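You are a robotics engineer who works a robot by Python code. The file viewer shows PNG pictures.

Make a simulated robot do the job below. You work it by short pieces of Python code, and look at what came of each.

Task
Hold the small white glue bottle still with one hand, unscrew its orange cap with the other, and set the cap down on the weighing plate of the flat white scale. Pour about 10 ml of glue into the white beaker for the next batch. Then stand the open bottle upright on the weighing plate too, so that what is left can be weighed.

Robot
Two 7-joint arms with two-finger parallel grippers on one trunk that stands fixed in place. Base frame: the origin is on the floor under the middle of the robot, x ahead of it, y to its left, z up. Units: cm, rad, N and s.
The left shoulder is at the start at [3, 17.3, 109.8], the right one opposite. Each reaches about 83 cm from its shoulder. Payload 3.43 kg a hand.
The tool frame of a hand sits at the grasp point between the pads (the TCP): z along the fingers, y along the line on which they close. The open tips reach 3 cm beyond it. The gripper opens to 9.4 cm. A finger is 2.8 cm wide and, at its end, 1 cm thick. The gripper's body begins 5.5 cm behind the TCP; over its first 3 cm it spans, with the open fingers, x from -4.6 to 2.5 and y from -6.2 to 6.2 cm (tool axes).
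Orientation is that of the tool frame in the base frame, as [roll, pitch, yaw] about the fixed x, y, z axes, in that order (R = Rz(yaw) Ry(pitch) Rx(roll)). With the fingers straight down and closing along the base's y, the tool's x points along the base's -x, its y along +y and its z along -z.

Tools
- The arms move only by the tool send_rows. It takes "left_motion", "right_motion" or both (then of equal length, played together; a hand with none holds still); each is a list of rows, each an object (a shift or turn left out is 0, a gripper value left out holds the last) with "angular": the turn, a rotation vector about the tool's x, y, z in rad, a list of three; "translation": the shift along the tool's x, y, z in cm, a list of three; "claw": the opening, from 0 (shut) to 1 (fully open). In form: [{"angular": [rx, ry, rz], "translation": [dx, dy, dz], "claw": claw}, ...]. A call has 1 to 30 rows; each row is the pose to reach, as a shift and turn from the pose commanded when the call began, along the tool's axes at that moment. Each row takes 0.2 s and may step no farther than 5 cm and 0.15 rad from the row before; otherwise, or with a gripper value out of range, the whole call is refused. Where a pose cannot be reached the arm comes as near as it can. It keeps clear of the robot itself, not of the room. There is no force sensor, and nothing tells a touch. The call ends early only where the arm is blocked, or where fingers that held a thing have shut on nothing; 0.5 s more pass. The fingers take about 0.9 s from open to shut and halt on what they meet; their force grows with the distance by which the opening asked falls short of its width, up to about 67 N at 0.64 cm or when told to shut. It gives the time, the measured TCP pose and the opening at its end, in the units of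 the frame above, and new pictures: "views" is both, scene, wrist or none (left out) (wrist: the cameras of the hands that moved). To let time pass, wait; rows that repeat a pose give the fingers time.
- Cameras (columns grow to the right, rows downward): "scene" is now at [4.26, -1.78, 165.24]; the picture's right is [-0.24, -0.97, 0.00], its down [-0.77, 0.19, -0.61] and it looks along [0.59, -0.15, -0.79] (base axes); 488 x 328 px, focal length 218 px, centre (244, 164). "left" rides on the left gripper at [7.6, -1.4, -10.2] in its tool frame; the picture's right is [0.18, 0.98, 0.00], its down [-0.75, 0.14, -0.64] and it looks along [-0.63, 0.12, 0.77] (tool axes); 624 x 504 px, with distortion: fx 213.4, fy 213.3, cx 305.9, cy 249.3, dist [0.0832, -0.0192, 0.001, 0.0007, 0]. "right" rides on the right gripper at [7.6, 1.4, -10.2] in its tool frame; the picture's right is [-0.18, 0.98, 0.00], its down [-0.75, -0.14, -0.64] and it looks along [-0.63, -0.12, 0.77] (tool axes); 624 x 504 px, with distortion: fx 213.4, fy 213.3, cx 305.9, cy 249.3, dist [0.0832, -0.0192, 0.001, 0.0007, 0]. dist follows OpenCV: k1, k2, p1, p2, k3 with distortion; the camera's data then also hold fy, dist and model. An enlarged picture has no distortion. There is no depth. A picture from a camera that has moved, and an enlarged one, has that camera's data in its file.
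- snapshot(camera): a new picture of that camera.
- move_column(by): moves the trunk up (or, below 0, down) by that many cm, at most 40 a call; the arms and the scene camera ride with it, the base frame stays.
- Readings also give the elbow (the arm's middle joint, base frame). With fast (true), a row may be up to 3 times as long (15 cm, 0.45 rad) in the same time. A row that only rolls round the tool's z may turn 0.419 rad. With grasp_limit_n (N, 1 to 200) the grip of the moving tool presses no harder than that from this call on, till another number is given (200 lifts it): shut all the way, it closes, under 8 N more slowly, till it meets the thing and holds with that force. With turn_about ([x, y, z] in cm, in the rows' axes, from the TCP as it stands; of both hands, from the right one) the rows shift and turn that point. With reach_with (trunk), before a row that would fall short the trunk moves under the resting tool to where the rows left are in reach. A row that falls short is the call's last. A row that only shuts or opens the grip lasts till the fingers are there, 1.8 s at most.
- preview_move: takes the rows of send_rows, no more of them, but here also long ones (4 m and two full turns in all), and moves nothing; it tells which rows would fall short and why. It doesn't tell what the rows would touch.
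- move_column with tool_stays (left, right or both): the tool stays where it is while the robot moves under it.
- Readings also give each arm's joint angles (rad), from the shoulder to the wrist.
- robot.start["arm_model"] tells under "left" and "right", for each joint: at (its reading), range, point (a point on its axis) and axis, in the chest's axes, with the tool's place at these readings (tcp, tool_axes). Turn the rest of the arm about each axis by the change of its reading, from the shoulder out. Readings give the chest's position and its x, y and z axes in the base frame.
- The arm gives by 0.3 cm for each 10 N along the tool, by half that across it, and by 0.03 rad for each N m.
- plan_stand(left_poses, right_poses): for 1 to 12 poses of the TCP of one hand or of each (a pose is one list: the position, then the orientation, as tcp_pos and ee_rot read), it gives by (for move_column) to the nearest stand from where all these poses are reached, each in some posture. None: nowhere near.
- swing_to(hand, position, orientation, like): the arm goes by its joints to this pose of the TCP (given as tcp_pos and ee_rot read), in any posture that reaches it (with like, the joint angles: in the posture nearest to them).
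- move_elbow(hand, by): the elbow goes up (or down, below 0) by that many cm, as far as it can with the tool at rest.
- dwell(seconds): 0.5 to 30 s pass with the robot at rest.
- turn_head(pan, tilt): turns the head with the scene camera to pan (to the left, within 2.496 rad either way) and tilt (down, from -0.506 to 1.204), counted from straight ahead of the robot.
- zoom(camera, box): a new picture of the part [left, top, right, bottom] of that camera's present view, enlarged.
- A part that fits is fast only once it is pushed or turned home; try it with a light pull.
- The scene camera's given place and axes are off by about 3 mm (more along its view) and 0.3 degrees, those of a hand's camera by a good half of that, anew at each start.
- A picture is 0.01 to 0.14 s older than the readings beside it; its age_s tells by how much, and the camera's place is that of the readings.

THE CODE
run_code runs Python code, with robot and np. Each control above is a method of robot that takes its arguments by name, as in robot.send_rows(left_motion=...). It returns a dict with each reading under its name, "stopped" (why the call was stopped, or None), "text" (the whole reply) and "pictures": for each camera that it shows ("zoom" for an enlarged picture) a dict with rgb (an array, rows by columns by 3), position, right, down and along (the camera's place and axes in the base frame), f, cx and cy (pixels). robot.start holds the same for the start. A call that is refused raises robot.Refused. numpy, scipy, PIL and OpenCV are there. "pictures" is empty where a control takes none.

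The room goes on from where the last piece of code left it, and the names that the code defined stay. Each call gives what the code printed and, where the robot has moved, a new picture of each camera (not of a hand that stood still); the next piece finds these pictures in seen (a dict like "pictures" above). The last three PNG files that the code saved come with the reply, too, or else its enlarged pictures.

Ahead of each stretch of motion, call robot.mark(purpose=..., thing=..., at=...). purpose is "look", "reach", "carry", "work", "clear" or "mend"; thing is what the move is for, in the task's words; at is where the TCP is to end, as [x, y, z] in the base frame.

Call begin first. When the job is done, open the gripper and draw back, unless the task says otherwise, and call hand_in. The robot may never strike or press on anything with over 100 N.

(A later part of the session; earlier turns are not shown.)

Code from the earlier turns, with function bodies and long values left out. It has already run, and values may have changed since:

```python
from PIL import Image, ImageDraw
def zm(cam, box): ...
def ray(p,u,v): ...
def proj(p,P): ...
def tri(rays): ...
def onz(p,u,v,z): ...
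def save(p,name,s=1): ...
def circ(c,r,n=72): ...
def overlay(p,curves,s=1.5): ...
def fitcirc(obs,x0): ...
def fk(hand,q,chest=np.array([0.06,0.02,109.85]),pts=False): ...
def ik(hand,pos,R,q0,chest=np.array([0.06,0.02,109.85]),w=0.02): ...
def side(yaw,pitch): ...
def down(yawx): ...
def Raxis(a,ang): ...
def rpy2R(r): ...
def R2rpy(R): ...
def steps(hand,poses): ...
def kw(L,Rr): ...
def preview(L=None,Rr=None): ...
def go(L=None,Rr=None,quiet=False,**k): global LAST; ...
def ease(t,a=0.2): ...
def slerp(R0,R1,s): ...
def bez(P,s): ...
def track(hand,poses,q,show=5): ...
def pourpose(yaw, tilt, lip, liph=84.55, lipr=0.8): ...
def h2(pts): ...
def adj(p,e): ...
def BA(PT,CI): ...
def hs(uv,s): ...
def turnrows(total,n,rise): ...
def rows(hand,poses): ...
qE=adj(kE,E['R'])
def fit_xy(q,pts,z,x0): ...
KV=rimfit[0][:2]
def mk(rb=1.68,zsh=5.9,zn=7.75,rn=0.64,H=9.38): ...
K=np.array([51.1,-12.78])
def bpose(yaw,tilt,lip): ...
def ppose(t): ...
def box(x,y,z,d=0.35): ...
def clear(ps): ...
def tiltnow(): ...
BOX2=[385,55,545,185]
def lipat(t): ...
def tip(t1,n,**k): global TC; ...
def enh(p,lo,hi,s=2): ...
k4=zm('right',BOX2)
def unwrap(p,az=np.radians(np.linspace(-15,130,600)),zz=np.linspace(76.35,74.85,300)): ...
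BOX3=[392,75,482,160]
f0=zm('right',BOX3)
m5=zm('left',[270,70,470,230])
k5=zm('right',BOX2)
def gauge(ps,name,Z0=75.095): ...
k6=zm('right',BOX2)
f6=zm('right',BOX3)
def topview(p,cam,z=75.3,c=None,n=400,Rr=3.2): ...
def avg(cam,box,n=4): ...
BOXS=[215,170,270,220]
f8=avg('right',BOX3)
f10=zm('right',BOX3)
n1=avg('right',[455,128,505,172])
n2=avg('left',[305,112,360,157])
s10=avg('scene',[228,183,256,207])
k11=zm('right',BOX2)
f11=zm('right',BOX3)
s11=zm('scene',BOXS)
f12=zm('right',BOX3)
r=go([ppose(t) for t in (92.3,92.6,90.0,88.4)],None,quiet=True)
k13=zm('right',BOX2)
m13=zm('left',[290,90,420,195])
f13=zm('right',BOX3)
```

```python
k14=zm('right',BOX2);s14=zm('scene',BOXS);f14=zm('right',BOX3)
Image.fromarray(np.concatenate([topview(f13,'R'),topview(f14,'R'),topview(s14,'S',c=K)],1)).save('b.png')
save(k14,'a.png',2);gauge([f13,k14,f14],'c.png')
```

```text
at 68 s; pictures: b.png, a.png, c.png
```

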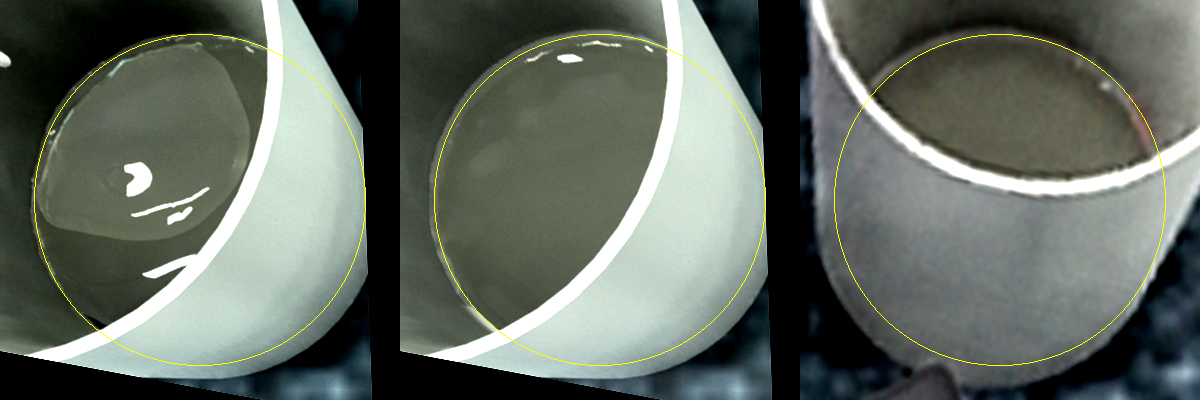

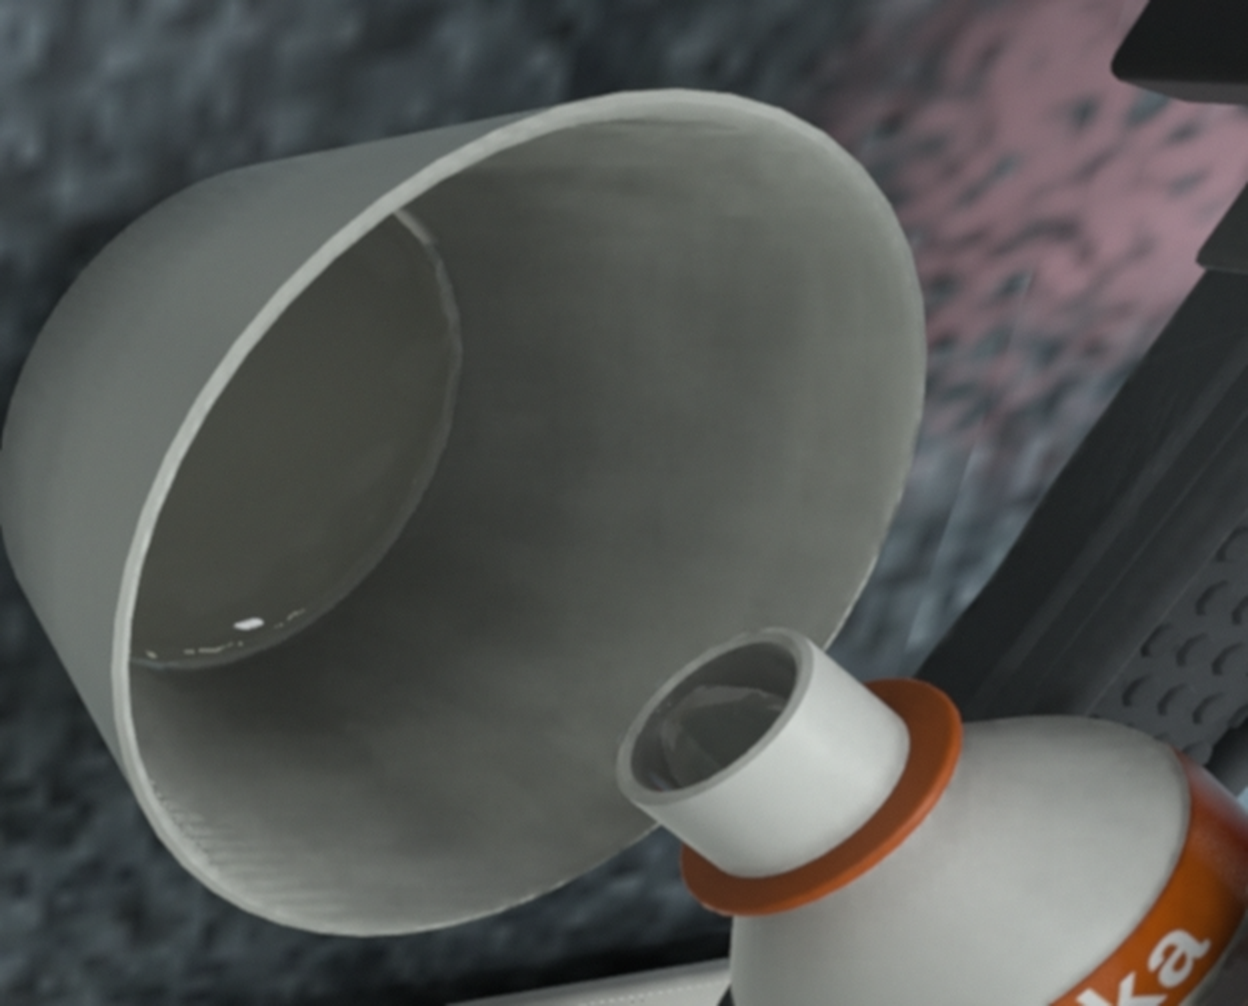

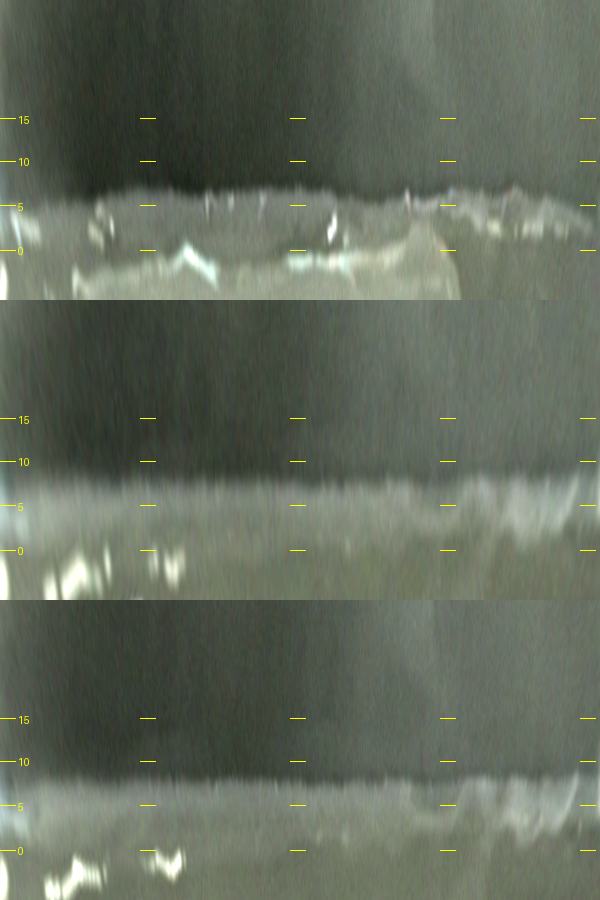

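```python
n3=avg('right',[455,128,505,172]);n4=avg('left',[305,112,360,157]);f15=avg('right',BOX3)
Image.fromarray(np.concatenate([np.array(enh(n3,30,130,1)),np.array(enh(n4,20,130,1))],1)).save('a.png')
enh(f15,40,130,2).save('b.png')
s15=avg('scene',[228,183,256,207]);enh(s15,40,130,2.4).save('c.png')
```

```text
at 68 s; pictures: a.png, b.png, c.png
```

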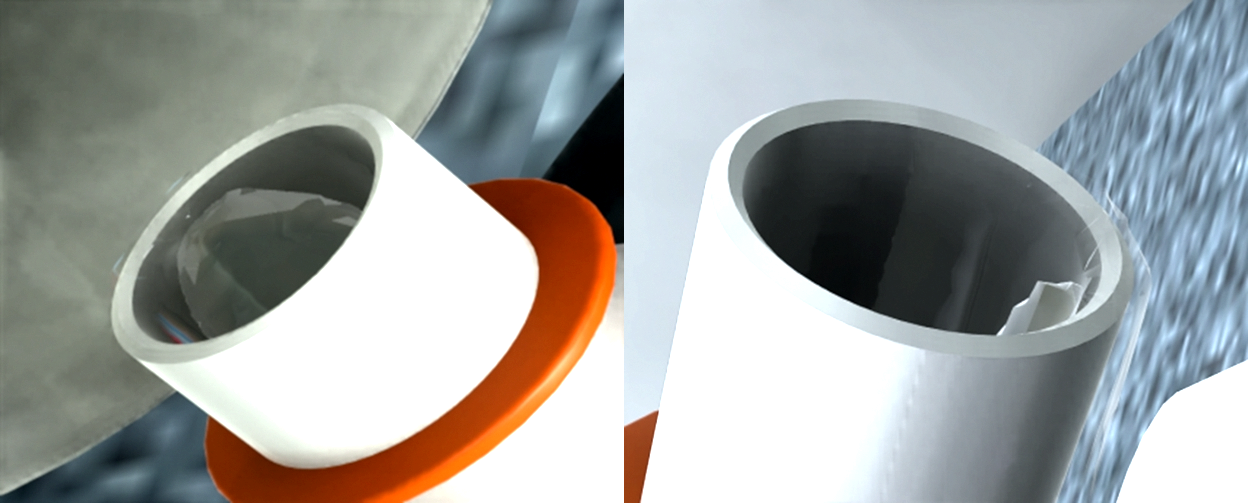

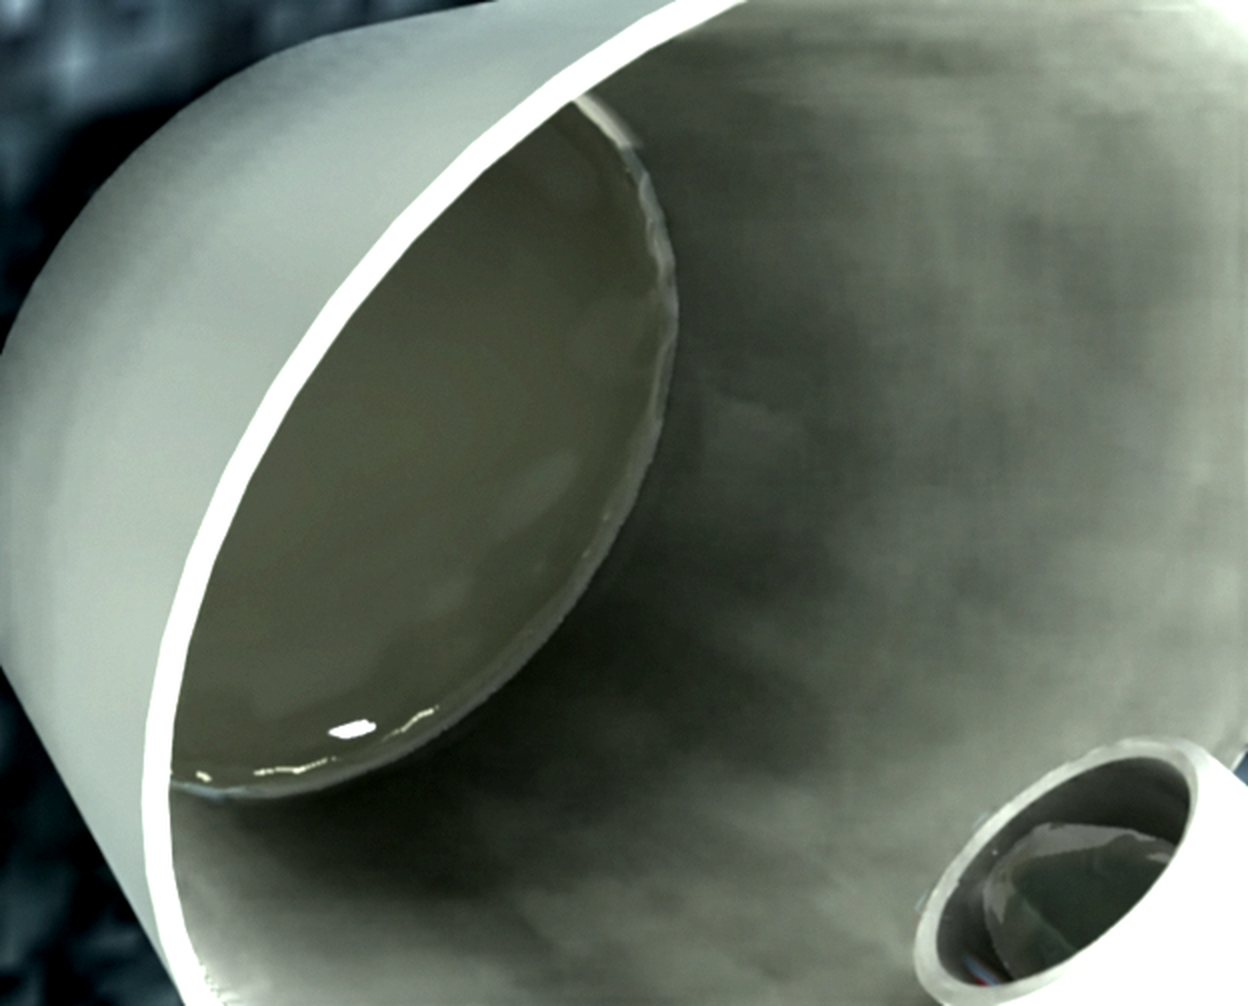

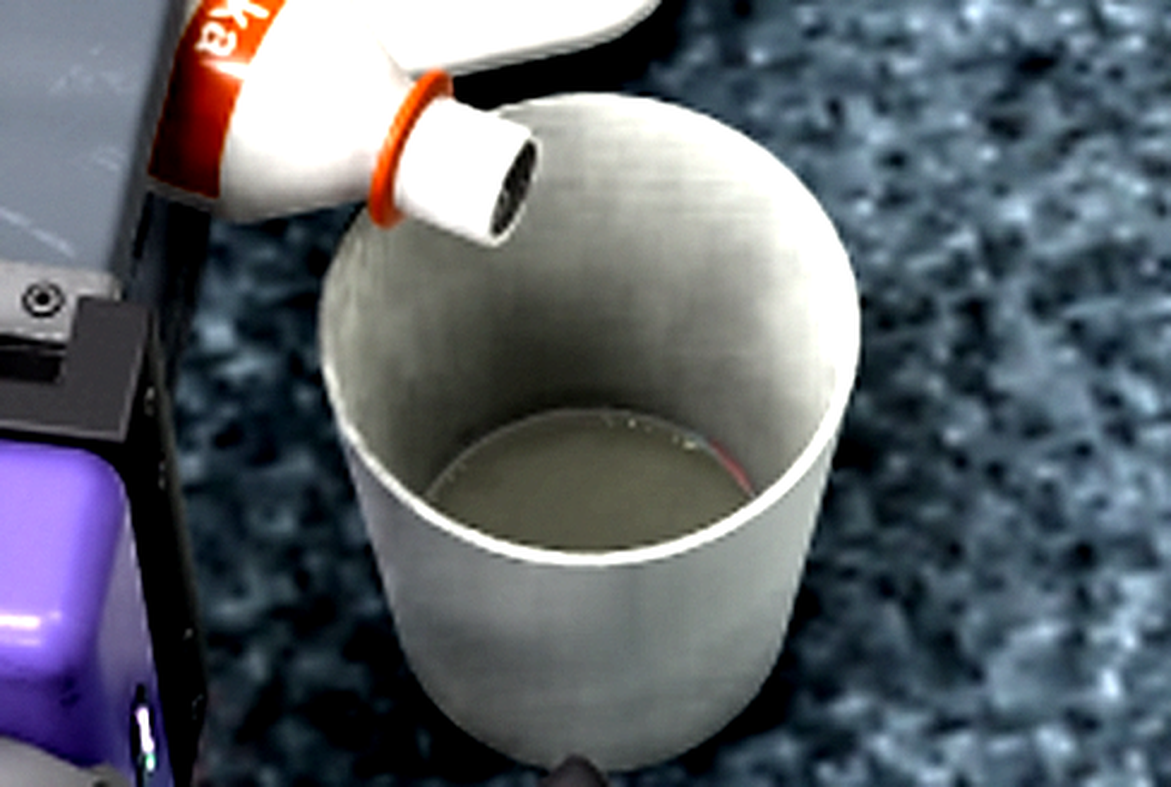

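```python
robot.mark(purpose='work',thing='pour glue into the white beaker',at=ppose(89.3)[0].tolist())
r=go([ppose(t) for t in (90.5,93.6,94.0,91.0,89.3)],None,quiet=True);TC=89.3
print(r['clock'],tiltnow(),r['right_tcp_pos'])
k16=zm('right',BOX2);m16=zm('left',[290,90,420,195]);f16=zm('right',BOX3)
save(k16,'a.png',2);save(m16,'b.png',1.5);gauge([f15,k16,f16],'c.png')
```

```text
69.2 89.31680007448732 [52.74, -23.78, 90.9]
at 69 s; pictures: scene, a.png, b.png, c.png
```

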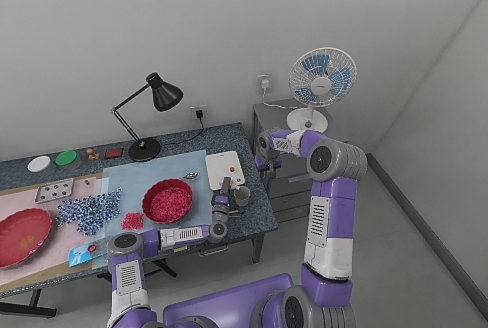

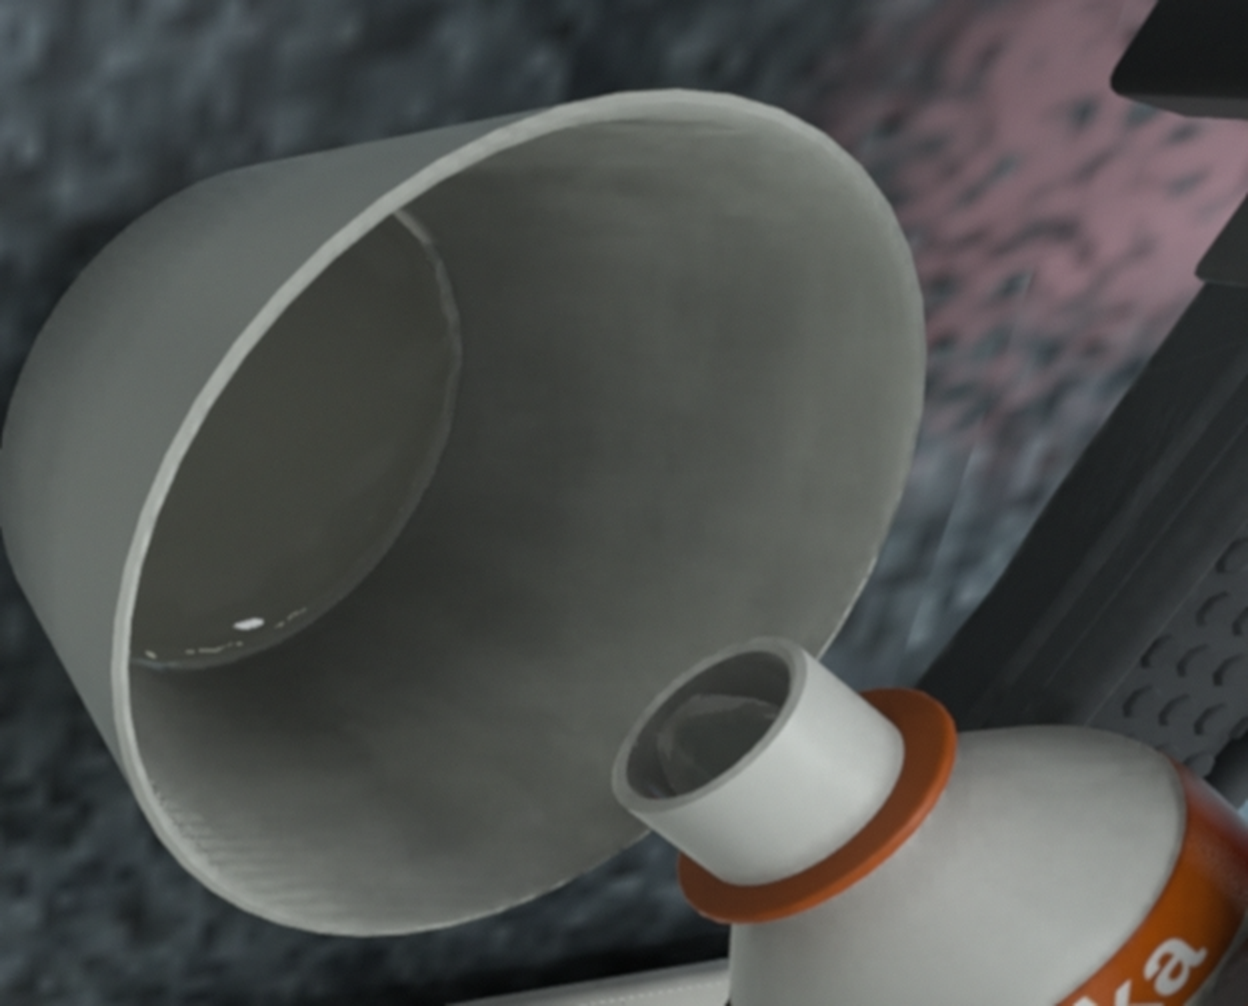

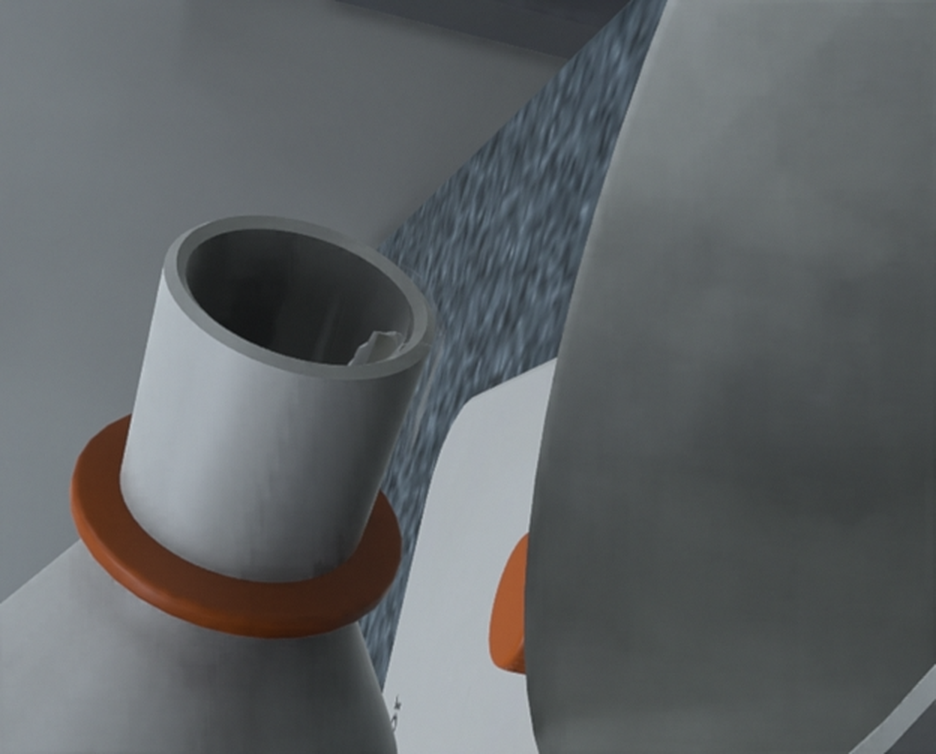

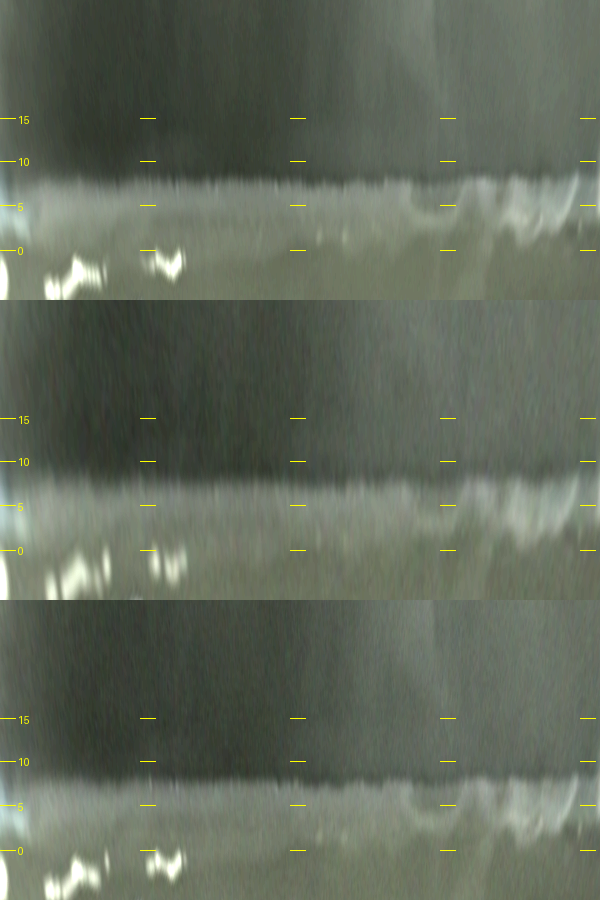

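```python
robot.mark(purpose='work',thing='pour glue into the white beaker',at=ppose(89.2)[0].tolist())
r=go([ppose(t) for t in (92,95.0,95.3,91.8,89.2)],None,quiet=True);TC=89.2
print(r['clock'],tiltnow(),r['right_tcp_pos'])
k17=zm('right',BOX2);m17=zm('left',[290,90,420,195]);f17=zm('right',BOX3)
save(k17,'a.png',2);save(m17,'b.png',1.5);gauge([f15,k17,f17],'c.png')
```

```text
70.7 89.26472524211563 [52.74, -23.78, 90.9]
at 72 s; pictures: scene, a.png, b.png, c.png
```

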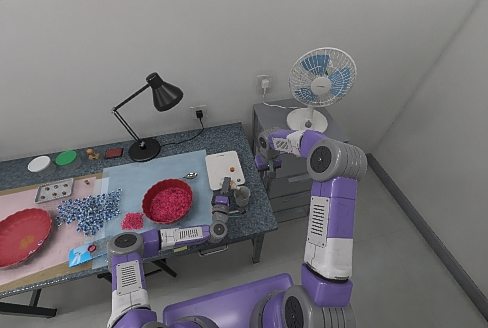

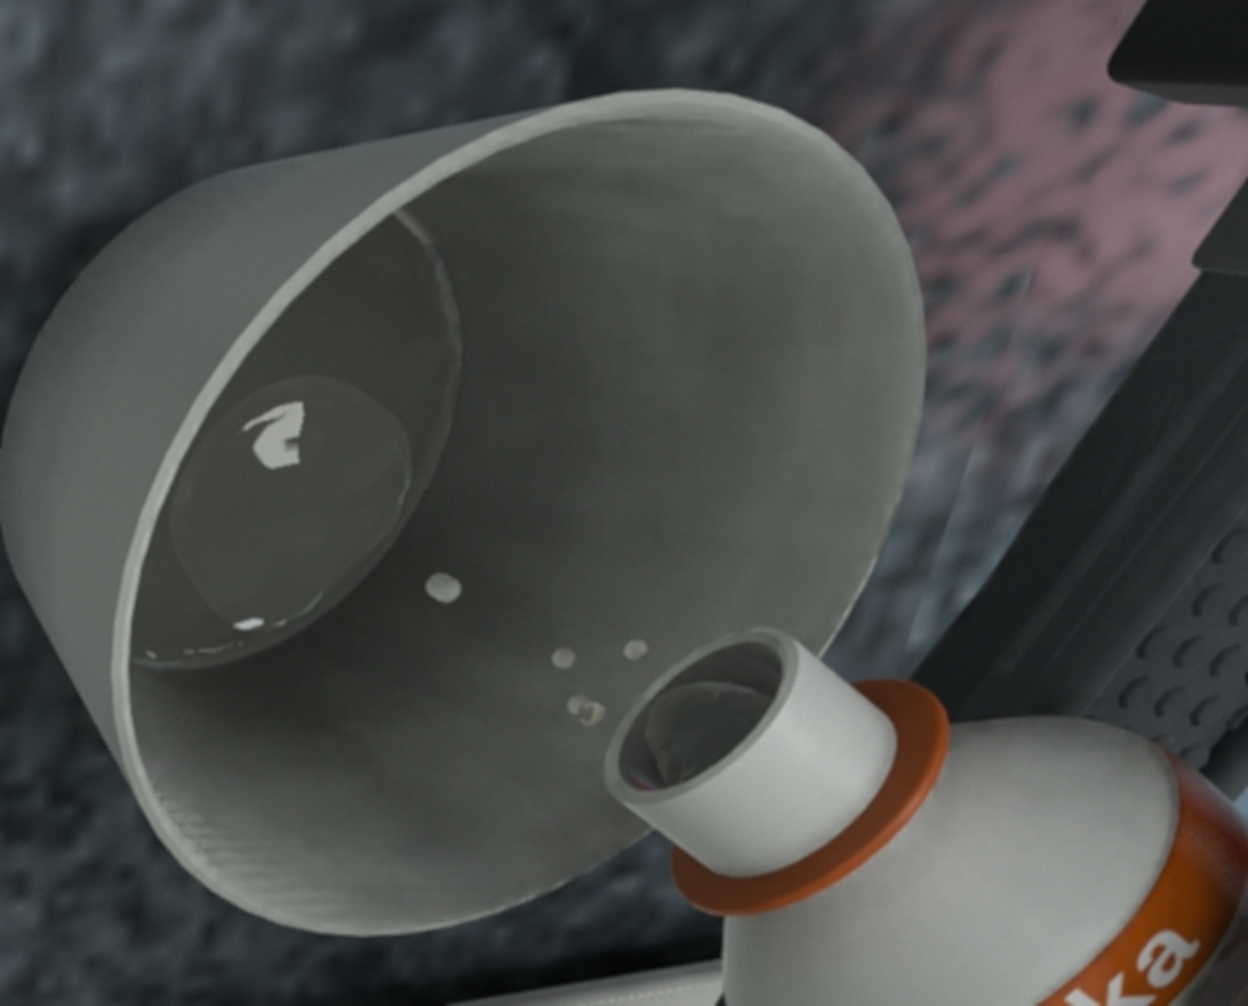

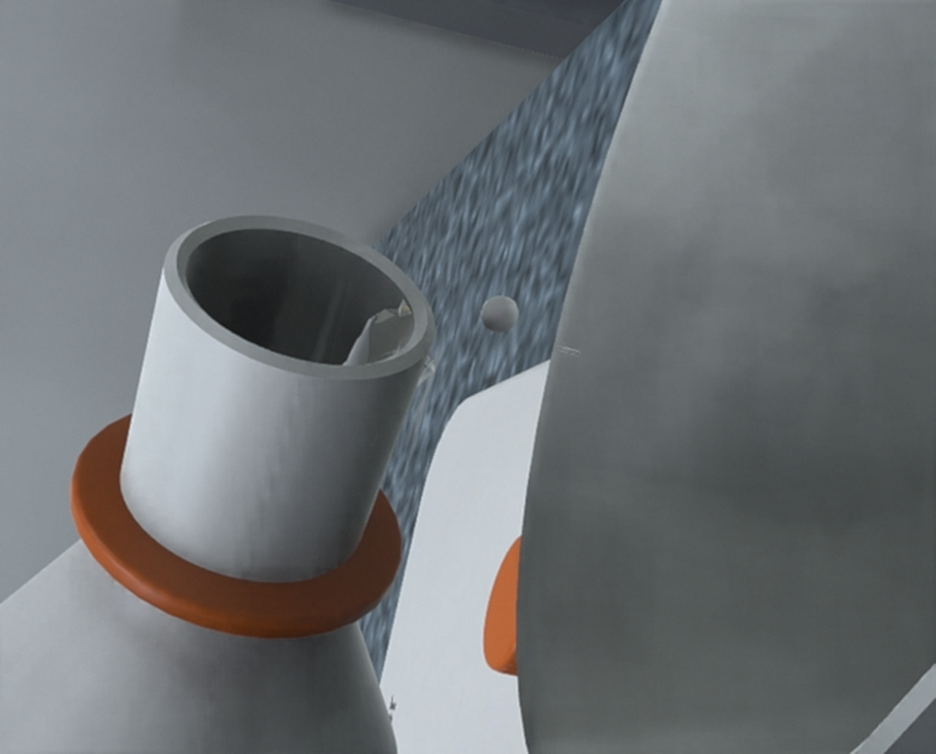

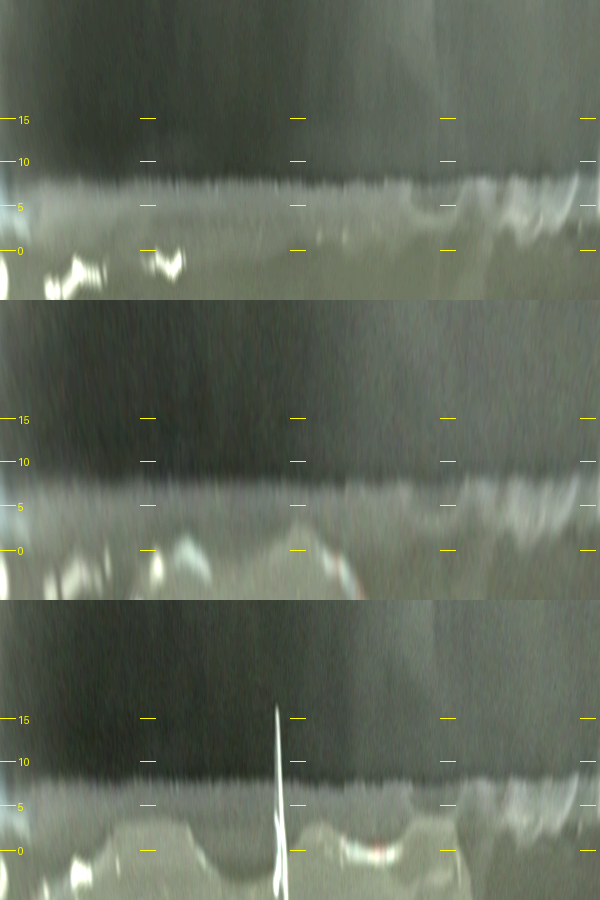

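```python
k18=zm('right',BOX2);s18=zm('scene',BOXS);f18=zm('right',BOX3)
Image.fromarray(np.concatenate([topview(f17,'R'),topview(f18,'R'),topview(s18,'S',c=K)],1)).save('b.png')
save(k18,'a.png',2);gauge([f15,k18,f18],'c.png')
```

```text
at 75 s; pictures: b.png, a.png, c.png
```

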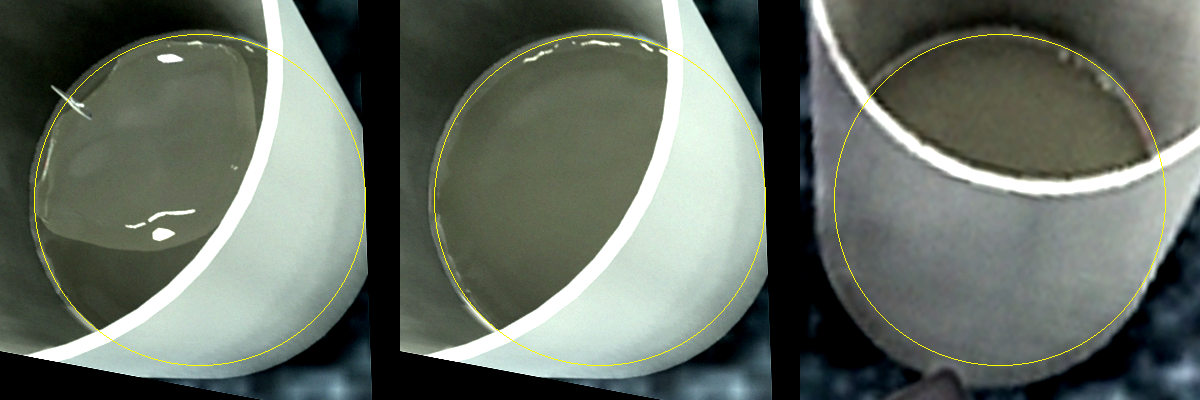

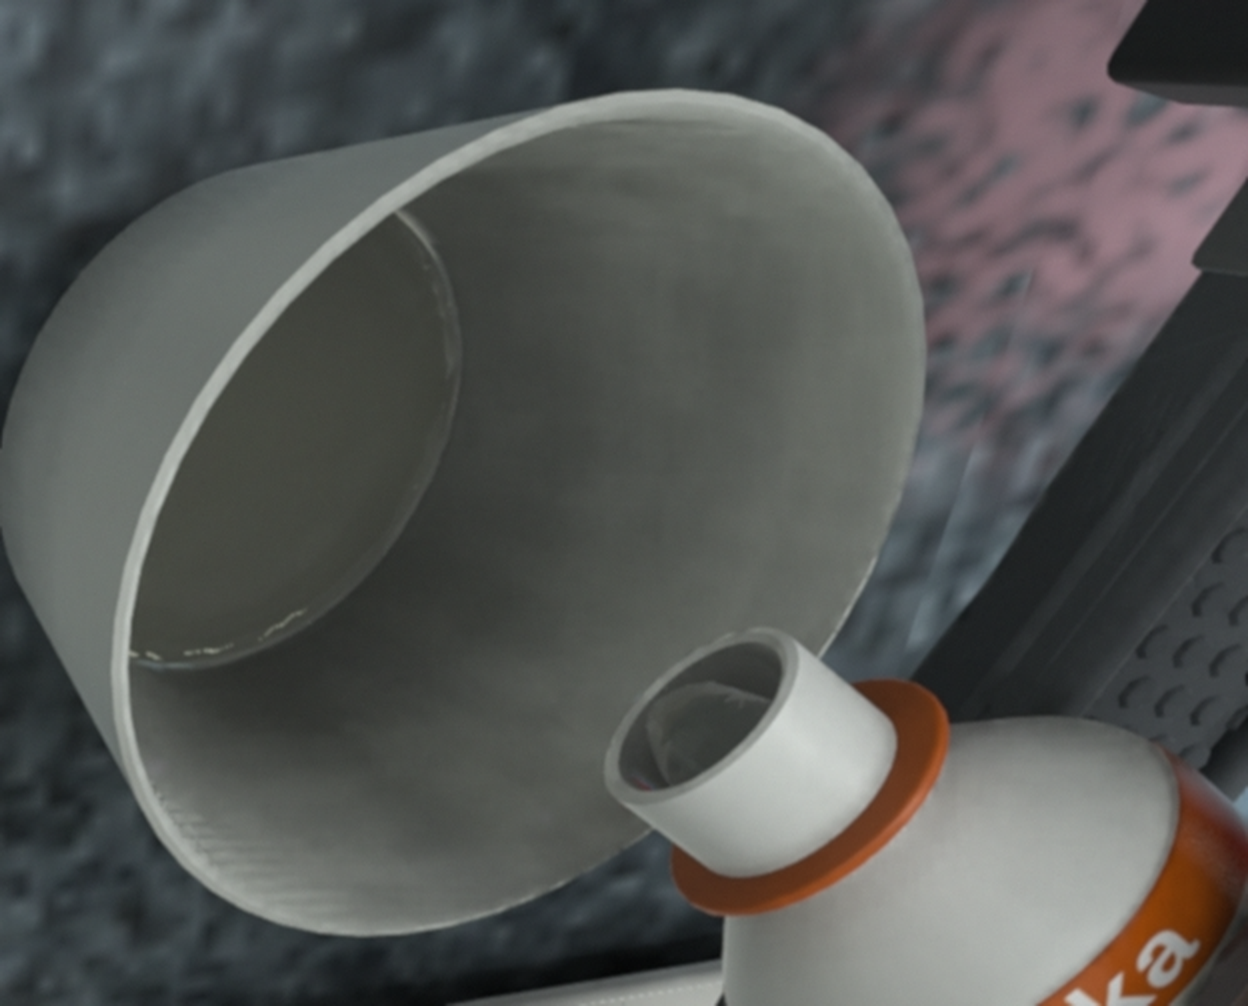

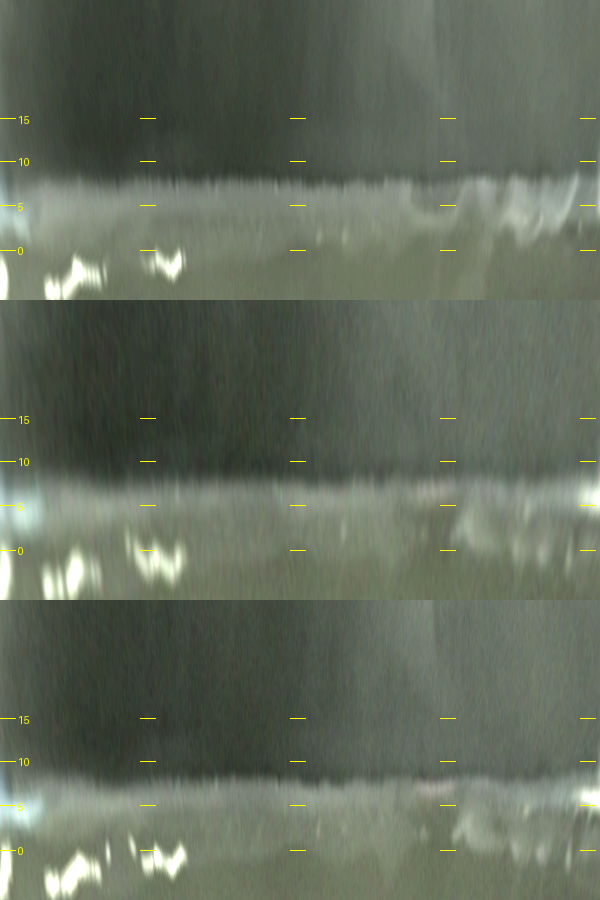

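```python
f19=avg('right',BOX3,8);n5=avg('right',[455,128,505,172]);n6=avg('left',[305,112,360,157]);m19=zm('left',[270,70,470,230])
def patch(p,W):
    q=dict(qE);q['f'],q['cx'],q['cy']=p['f'],p['cx'],p['cy']
    uv=proj(q,W).round().astype(int);return ((p['rgb'][uv[:,1],uv[:,0]]/255.)**2.2).mean(0)
rng=np.random.default_rng(1)
def disc(c,r,z,n=6000):
    a=rng.uniform(0,2*np.pi,n);q=r*np.sqrt(rng.uniform(0,1,n));return np.stack([KV[0]+c[0]+q*np.cos(a),KV[1]+c[1]+q*np.sin(a),0*a+z],1)
a=np.radians(rng.uniform(70,120,8000));z=rng.uniform(78,81,8000);rr=2.65+0.115*(z-75.15)
WALL=np.stack([KV[0]+rr*np.cos(a),KV[1]+rr*np.sin(a),z],1)
for nm,p in (('dry',f0),('f6',f6),('s1',f8),('s1b',f12),('f13',f13),('s2',f15),('s2b',f16),('f17',f17),('s3',f19)):
    o=[]
    for c in ((0.3,1.2),(1.5,-0.1),(-1,1.0)):
        v=patch(p,disc(c,0.45,75.3))/patch(p,WALL);o.append((round(float(v[0]),3),round(float(np.log(v[0]/v[2])),3)))
    print(nm,o)
import matplotlib;matplotlib.use('Agg')
```

```text
dry [(0.789, -0.023), (0.812, -0.032), (0.599, -0.017)]
f6 [(0.845, 0.068), (0.741, 0.044), (0.657, -0.013)]
s1 [(0.724, 0.092), (0.746, 0.077), (0.996, 0.003)]
s1b [(0.708, 0.092), (0.732, 0.078), (0.958, 0.006)]
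f13 [(2.091, 0.0), (0.895, 0.059), (0.993, 0.002)]
s2 [(0.724, 0.11), (0.757, 0.09), (0.65, 0.091)]
s2b [(0.714, 0.109), (0.75, 0.092), (0.639, 0.092)]
f17 [(0.879, 0.079), (0.883, 0.071), (0.686, 0.091)]
s3 [(0.71, 0.128), (0.742, 0.11), (0.636, 0.115)]
Traceback (most recent call last):
  File "code53", line 16, in <module>
    import matplotlib;matplotlib.use('Agg')
    ^^^^^^^^^^^^^^^^^
ModuleNotFoundError: No module named 'matplotlib'
at 75 s; pictures: 201_zoom.png, 202_zoom.png, 203_zoom.png
```

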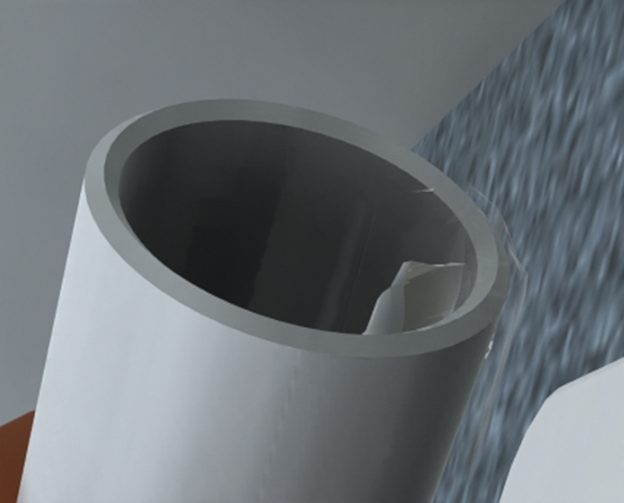

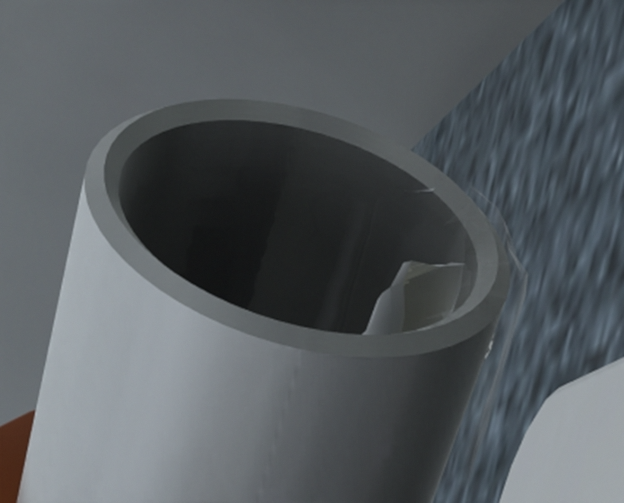

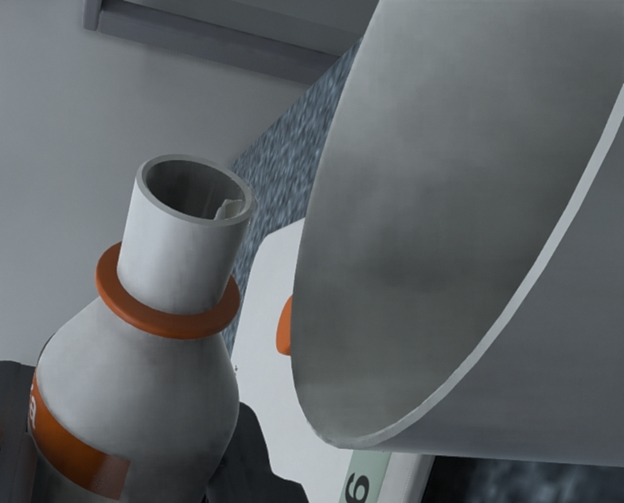

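```python
def crop(p,b,lo,hi,s): return np.array(enh(p['rgb'][b[1]:b[3],b[0]:b[2]],lo,hi,s))
Image.fromarray(np.concatenate([np.concatenate([crop(p,(295,305,435,425),35,125,3) for p in ps],1) for ps in ((k4,k5,k6),(k13,k14,k18))],0)).save('a.png')
Image.fromarray(np.concatenate([crop(p,(70,30,360,420),45,105,1.5) for p in (f8,f15,f19)],1)).save('b.png')
Image.fromarray(np.concatenate([crop(p,(120,140,300,260),20,140,3.5) for p in (m5,m19)],1)).save('c.png')
for nm,p in (('dry',f0),('s1',f8),('s2',f15),('s3',f19)):
    u=unwrap(p,np.radians(np.linspace(35,80,200)),np.arange(75.095+0.7,75.095-0.5,-0.05)).astype(float)
    print(nm,(u[...,1].mean(1)).round().astype(int),'\n   ',((u[...,0]-u[...,2]).mean(1)).round(1))
```

```text
dry [58 58 57 57 57 57 57 57 56 56 55 55 55 56 58 61 61 61 61 61 62 62 63 63
 64] 
    [1.2 1.2 1.2 1.4 1.4 1.3 1.4 1.2 1.3 1.3 1.2 1.1 1.3 1.3 1.2 0.9 0.8 0.8
 0.8 0.6 0.6 0.7 0.4 0.6 0.5]
s1 [49 49 49 50 50 50 49 49 53 63 66 66 66 65 64 62 61 61 61 61 61 61 62 62
 62] 
    [1.1 1.  1.  1.  1.1 1.  1.1 0.8 0.9 0.8 1.2 1.8 2.3 2.8 3.  3.1 3.2 3.4
 3.5 3.5 3.5 3.2 3.2 3.1 3.2]
s2 [50 50 51 51 51 50 50 56 66 68 67 66 66 65 64 62 62 62 62 62 62 63 63 64
 64] 
    [1.2 1.2 1.1 1.2 1.1 1.  1.1 0.9 0.9 1.4 2.  2.6 3.  3.3 3.5 3.6 3.8 3.7
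 3.9 3.8 3.7 3.7 3.9 3.7 3.7]
s3 [51 51 52 52 52 51 50 58 69 71 68 67 67 67 66 64 63 63 63 63 63 63 64 64
 64] 
    [1.2 1.1 1.1 1.2 1.1 1.1 1.  0.8 1.2 1.8 2.6 3.  3.1 3.3 3.6 3.7 4.1 4.1
 4.2 4.1 4.2 4.1 4.  4.  4. ]
at 75 s; pictures: a.png, b.png, c.png
```

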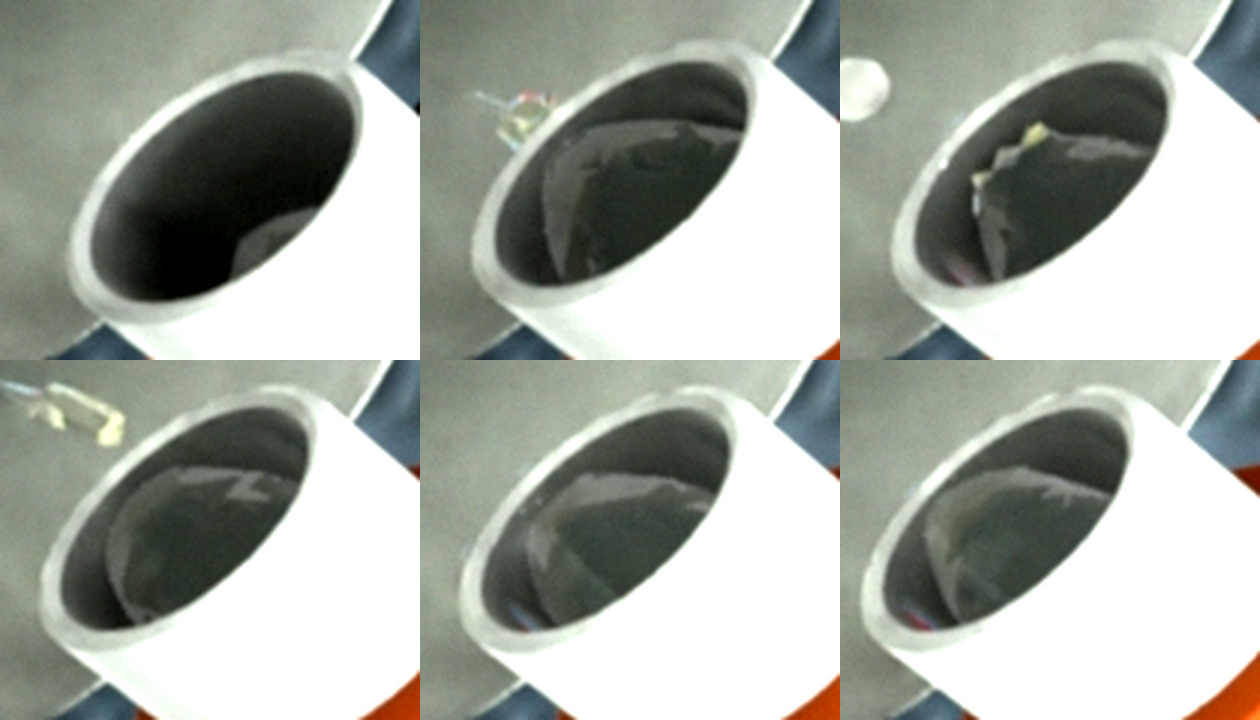

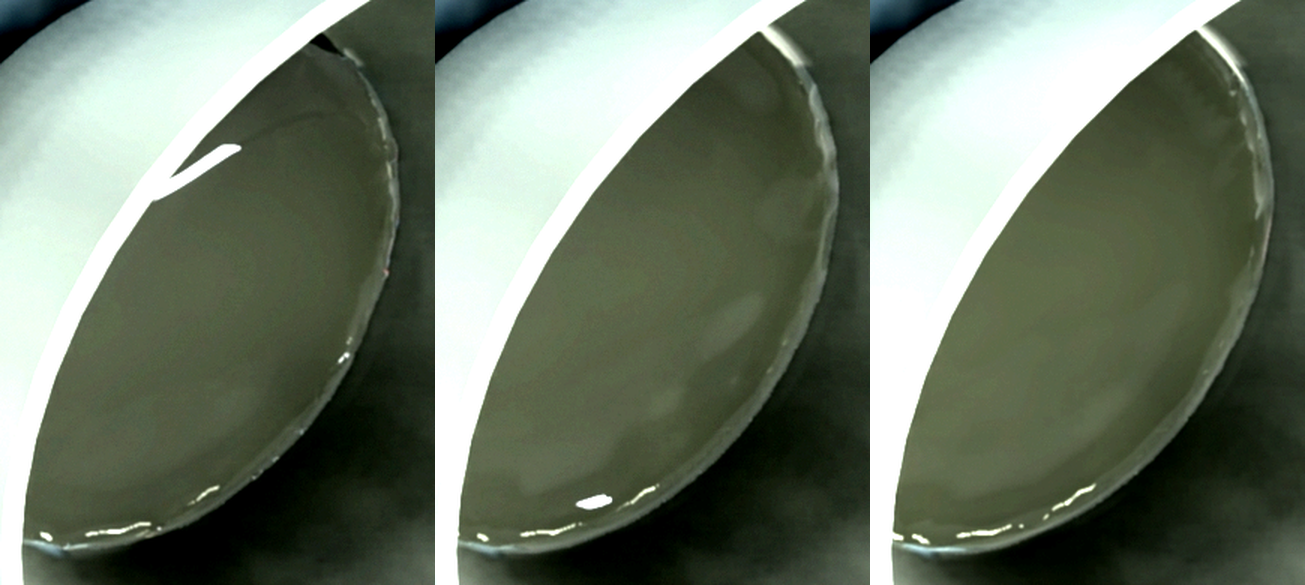

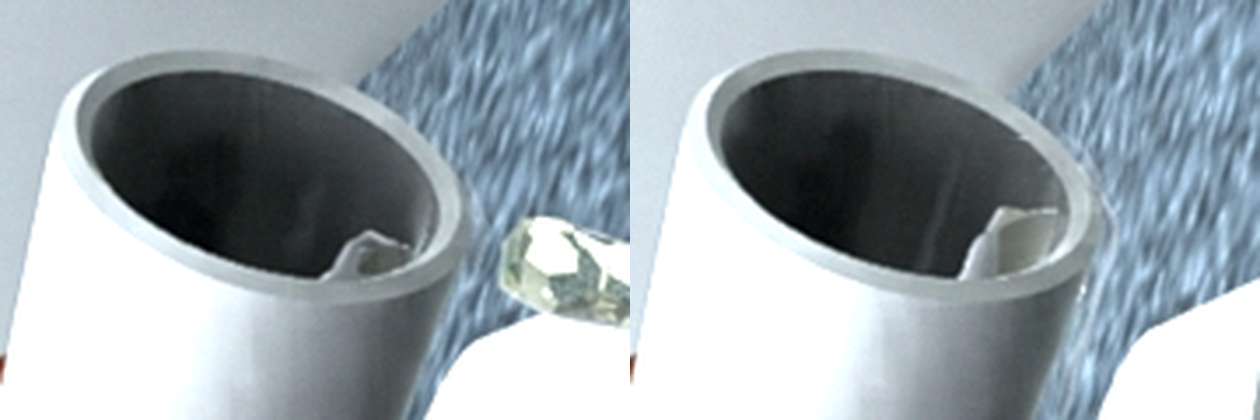

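```python
robot.mark(purpose='work',thing='pour glue into the white beaker',at=ppose(90.15)[0].tolist())
r=go([ppose(t) for t in (92.4,95.85,96.15,92.7,90.15)],None,quiet=True);TC=90.15
print(r['clock'],tiltnow(),r['right_tcp_pos'])
k20=zm('right',BOX2);m20=zm('left',[290,90,420,195]);f20=zm('right',BOX3)
save(k20,'a.png',2);save(m20,'b.png',1.5)
Image.fromarray(np.concatenate([topview(f13,'R'),topview(f17,'R'),topview(f20,'R')],1)).save('c.png')
```

```text
76.3 90.27471054653735 [52.74, -23.77, 90.9]
at 78 s; pictures: scene, a.png, b.png, c.png
```

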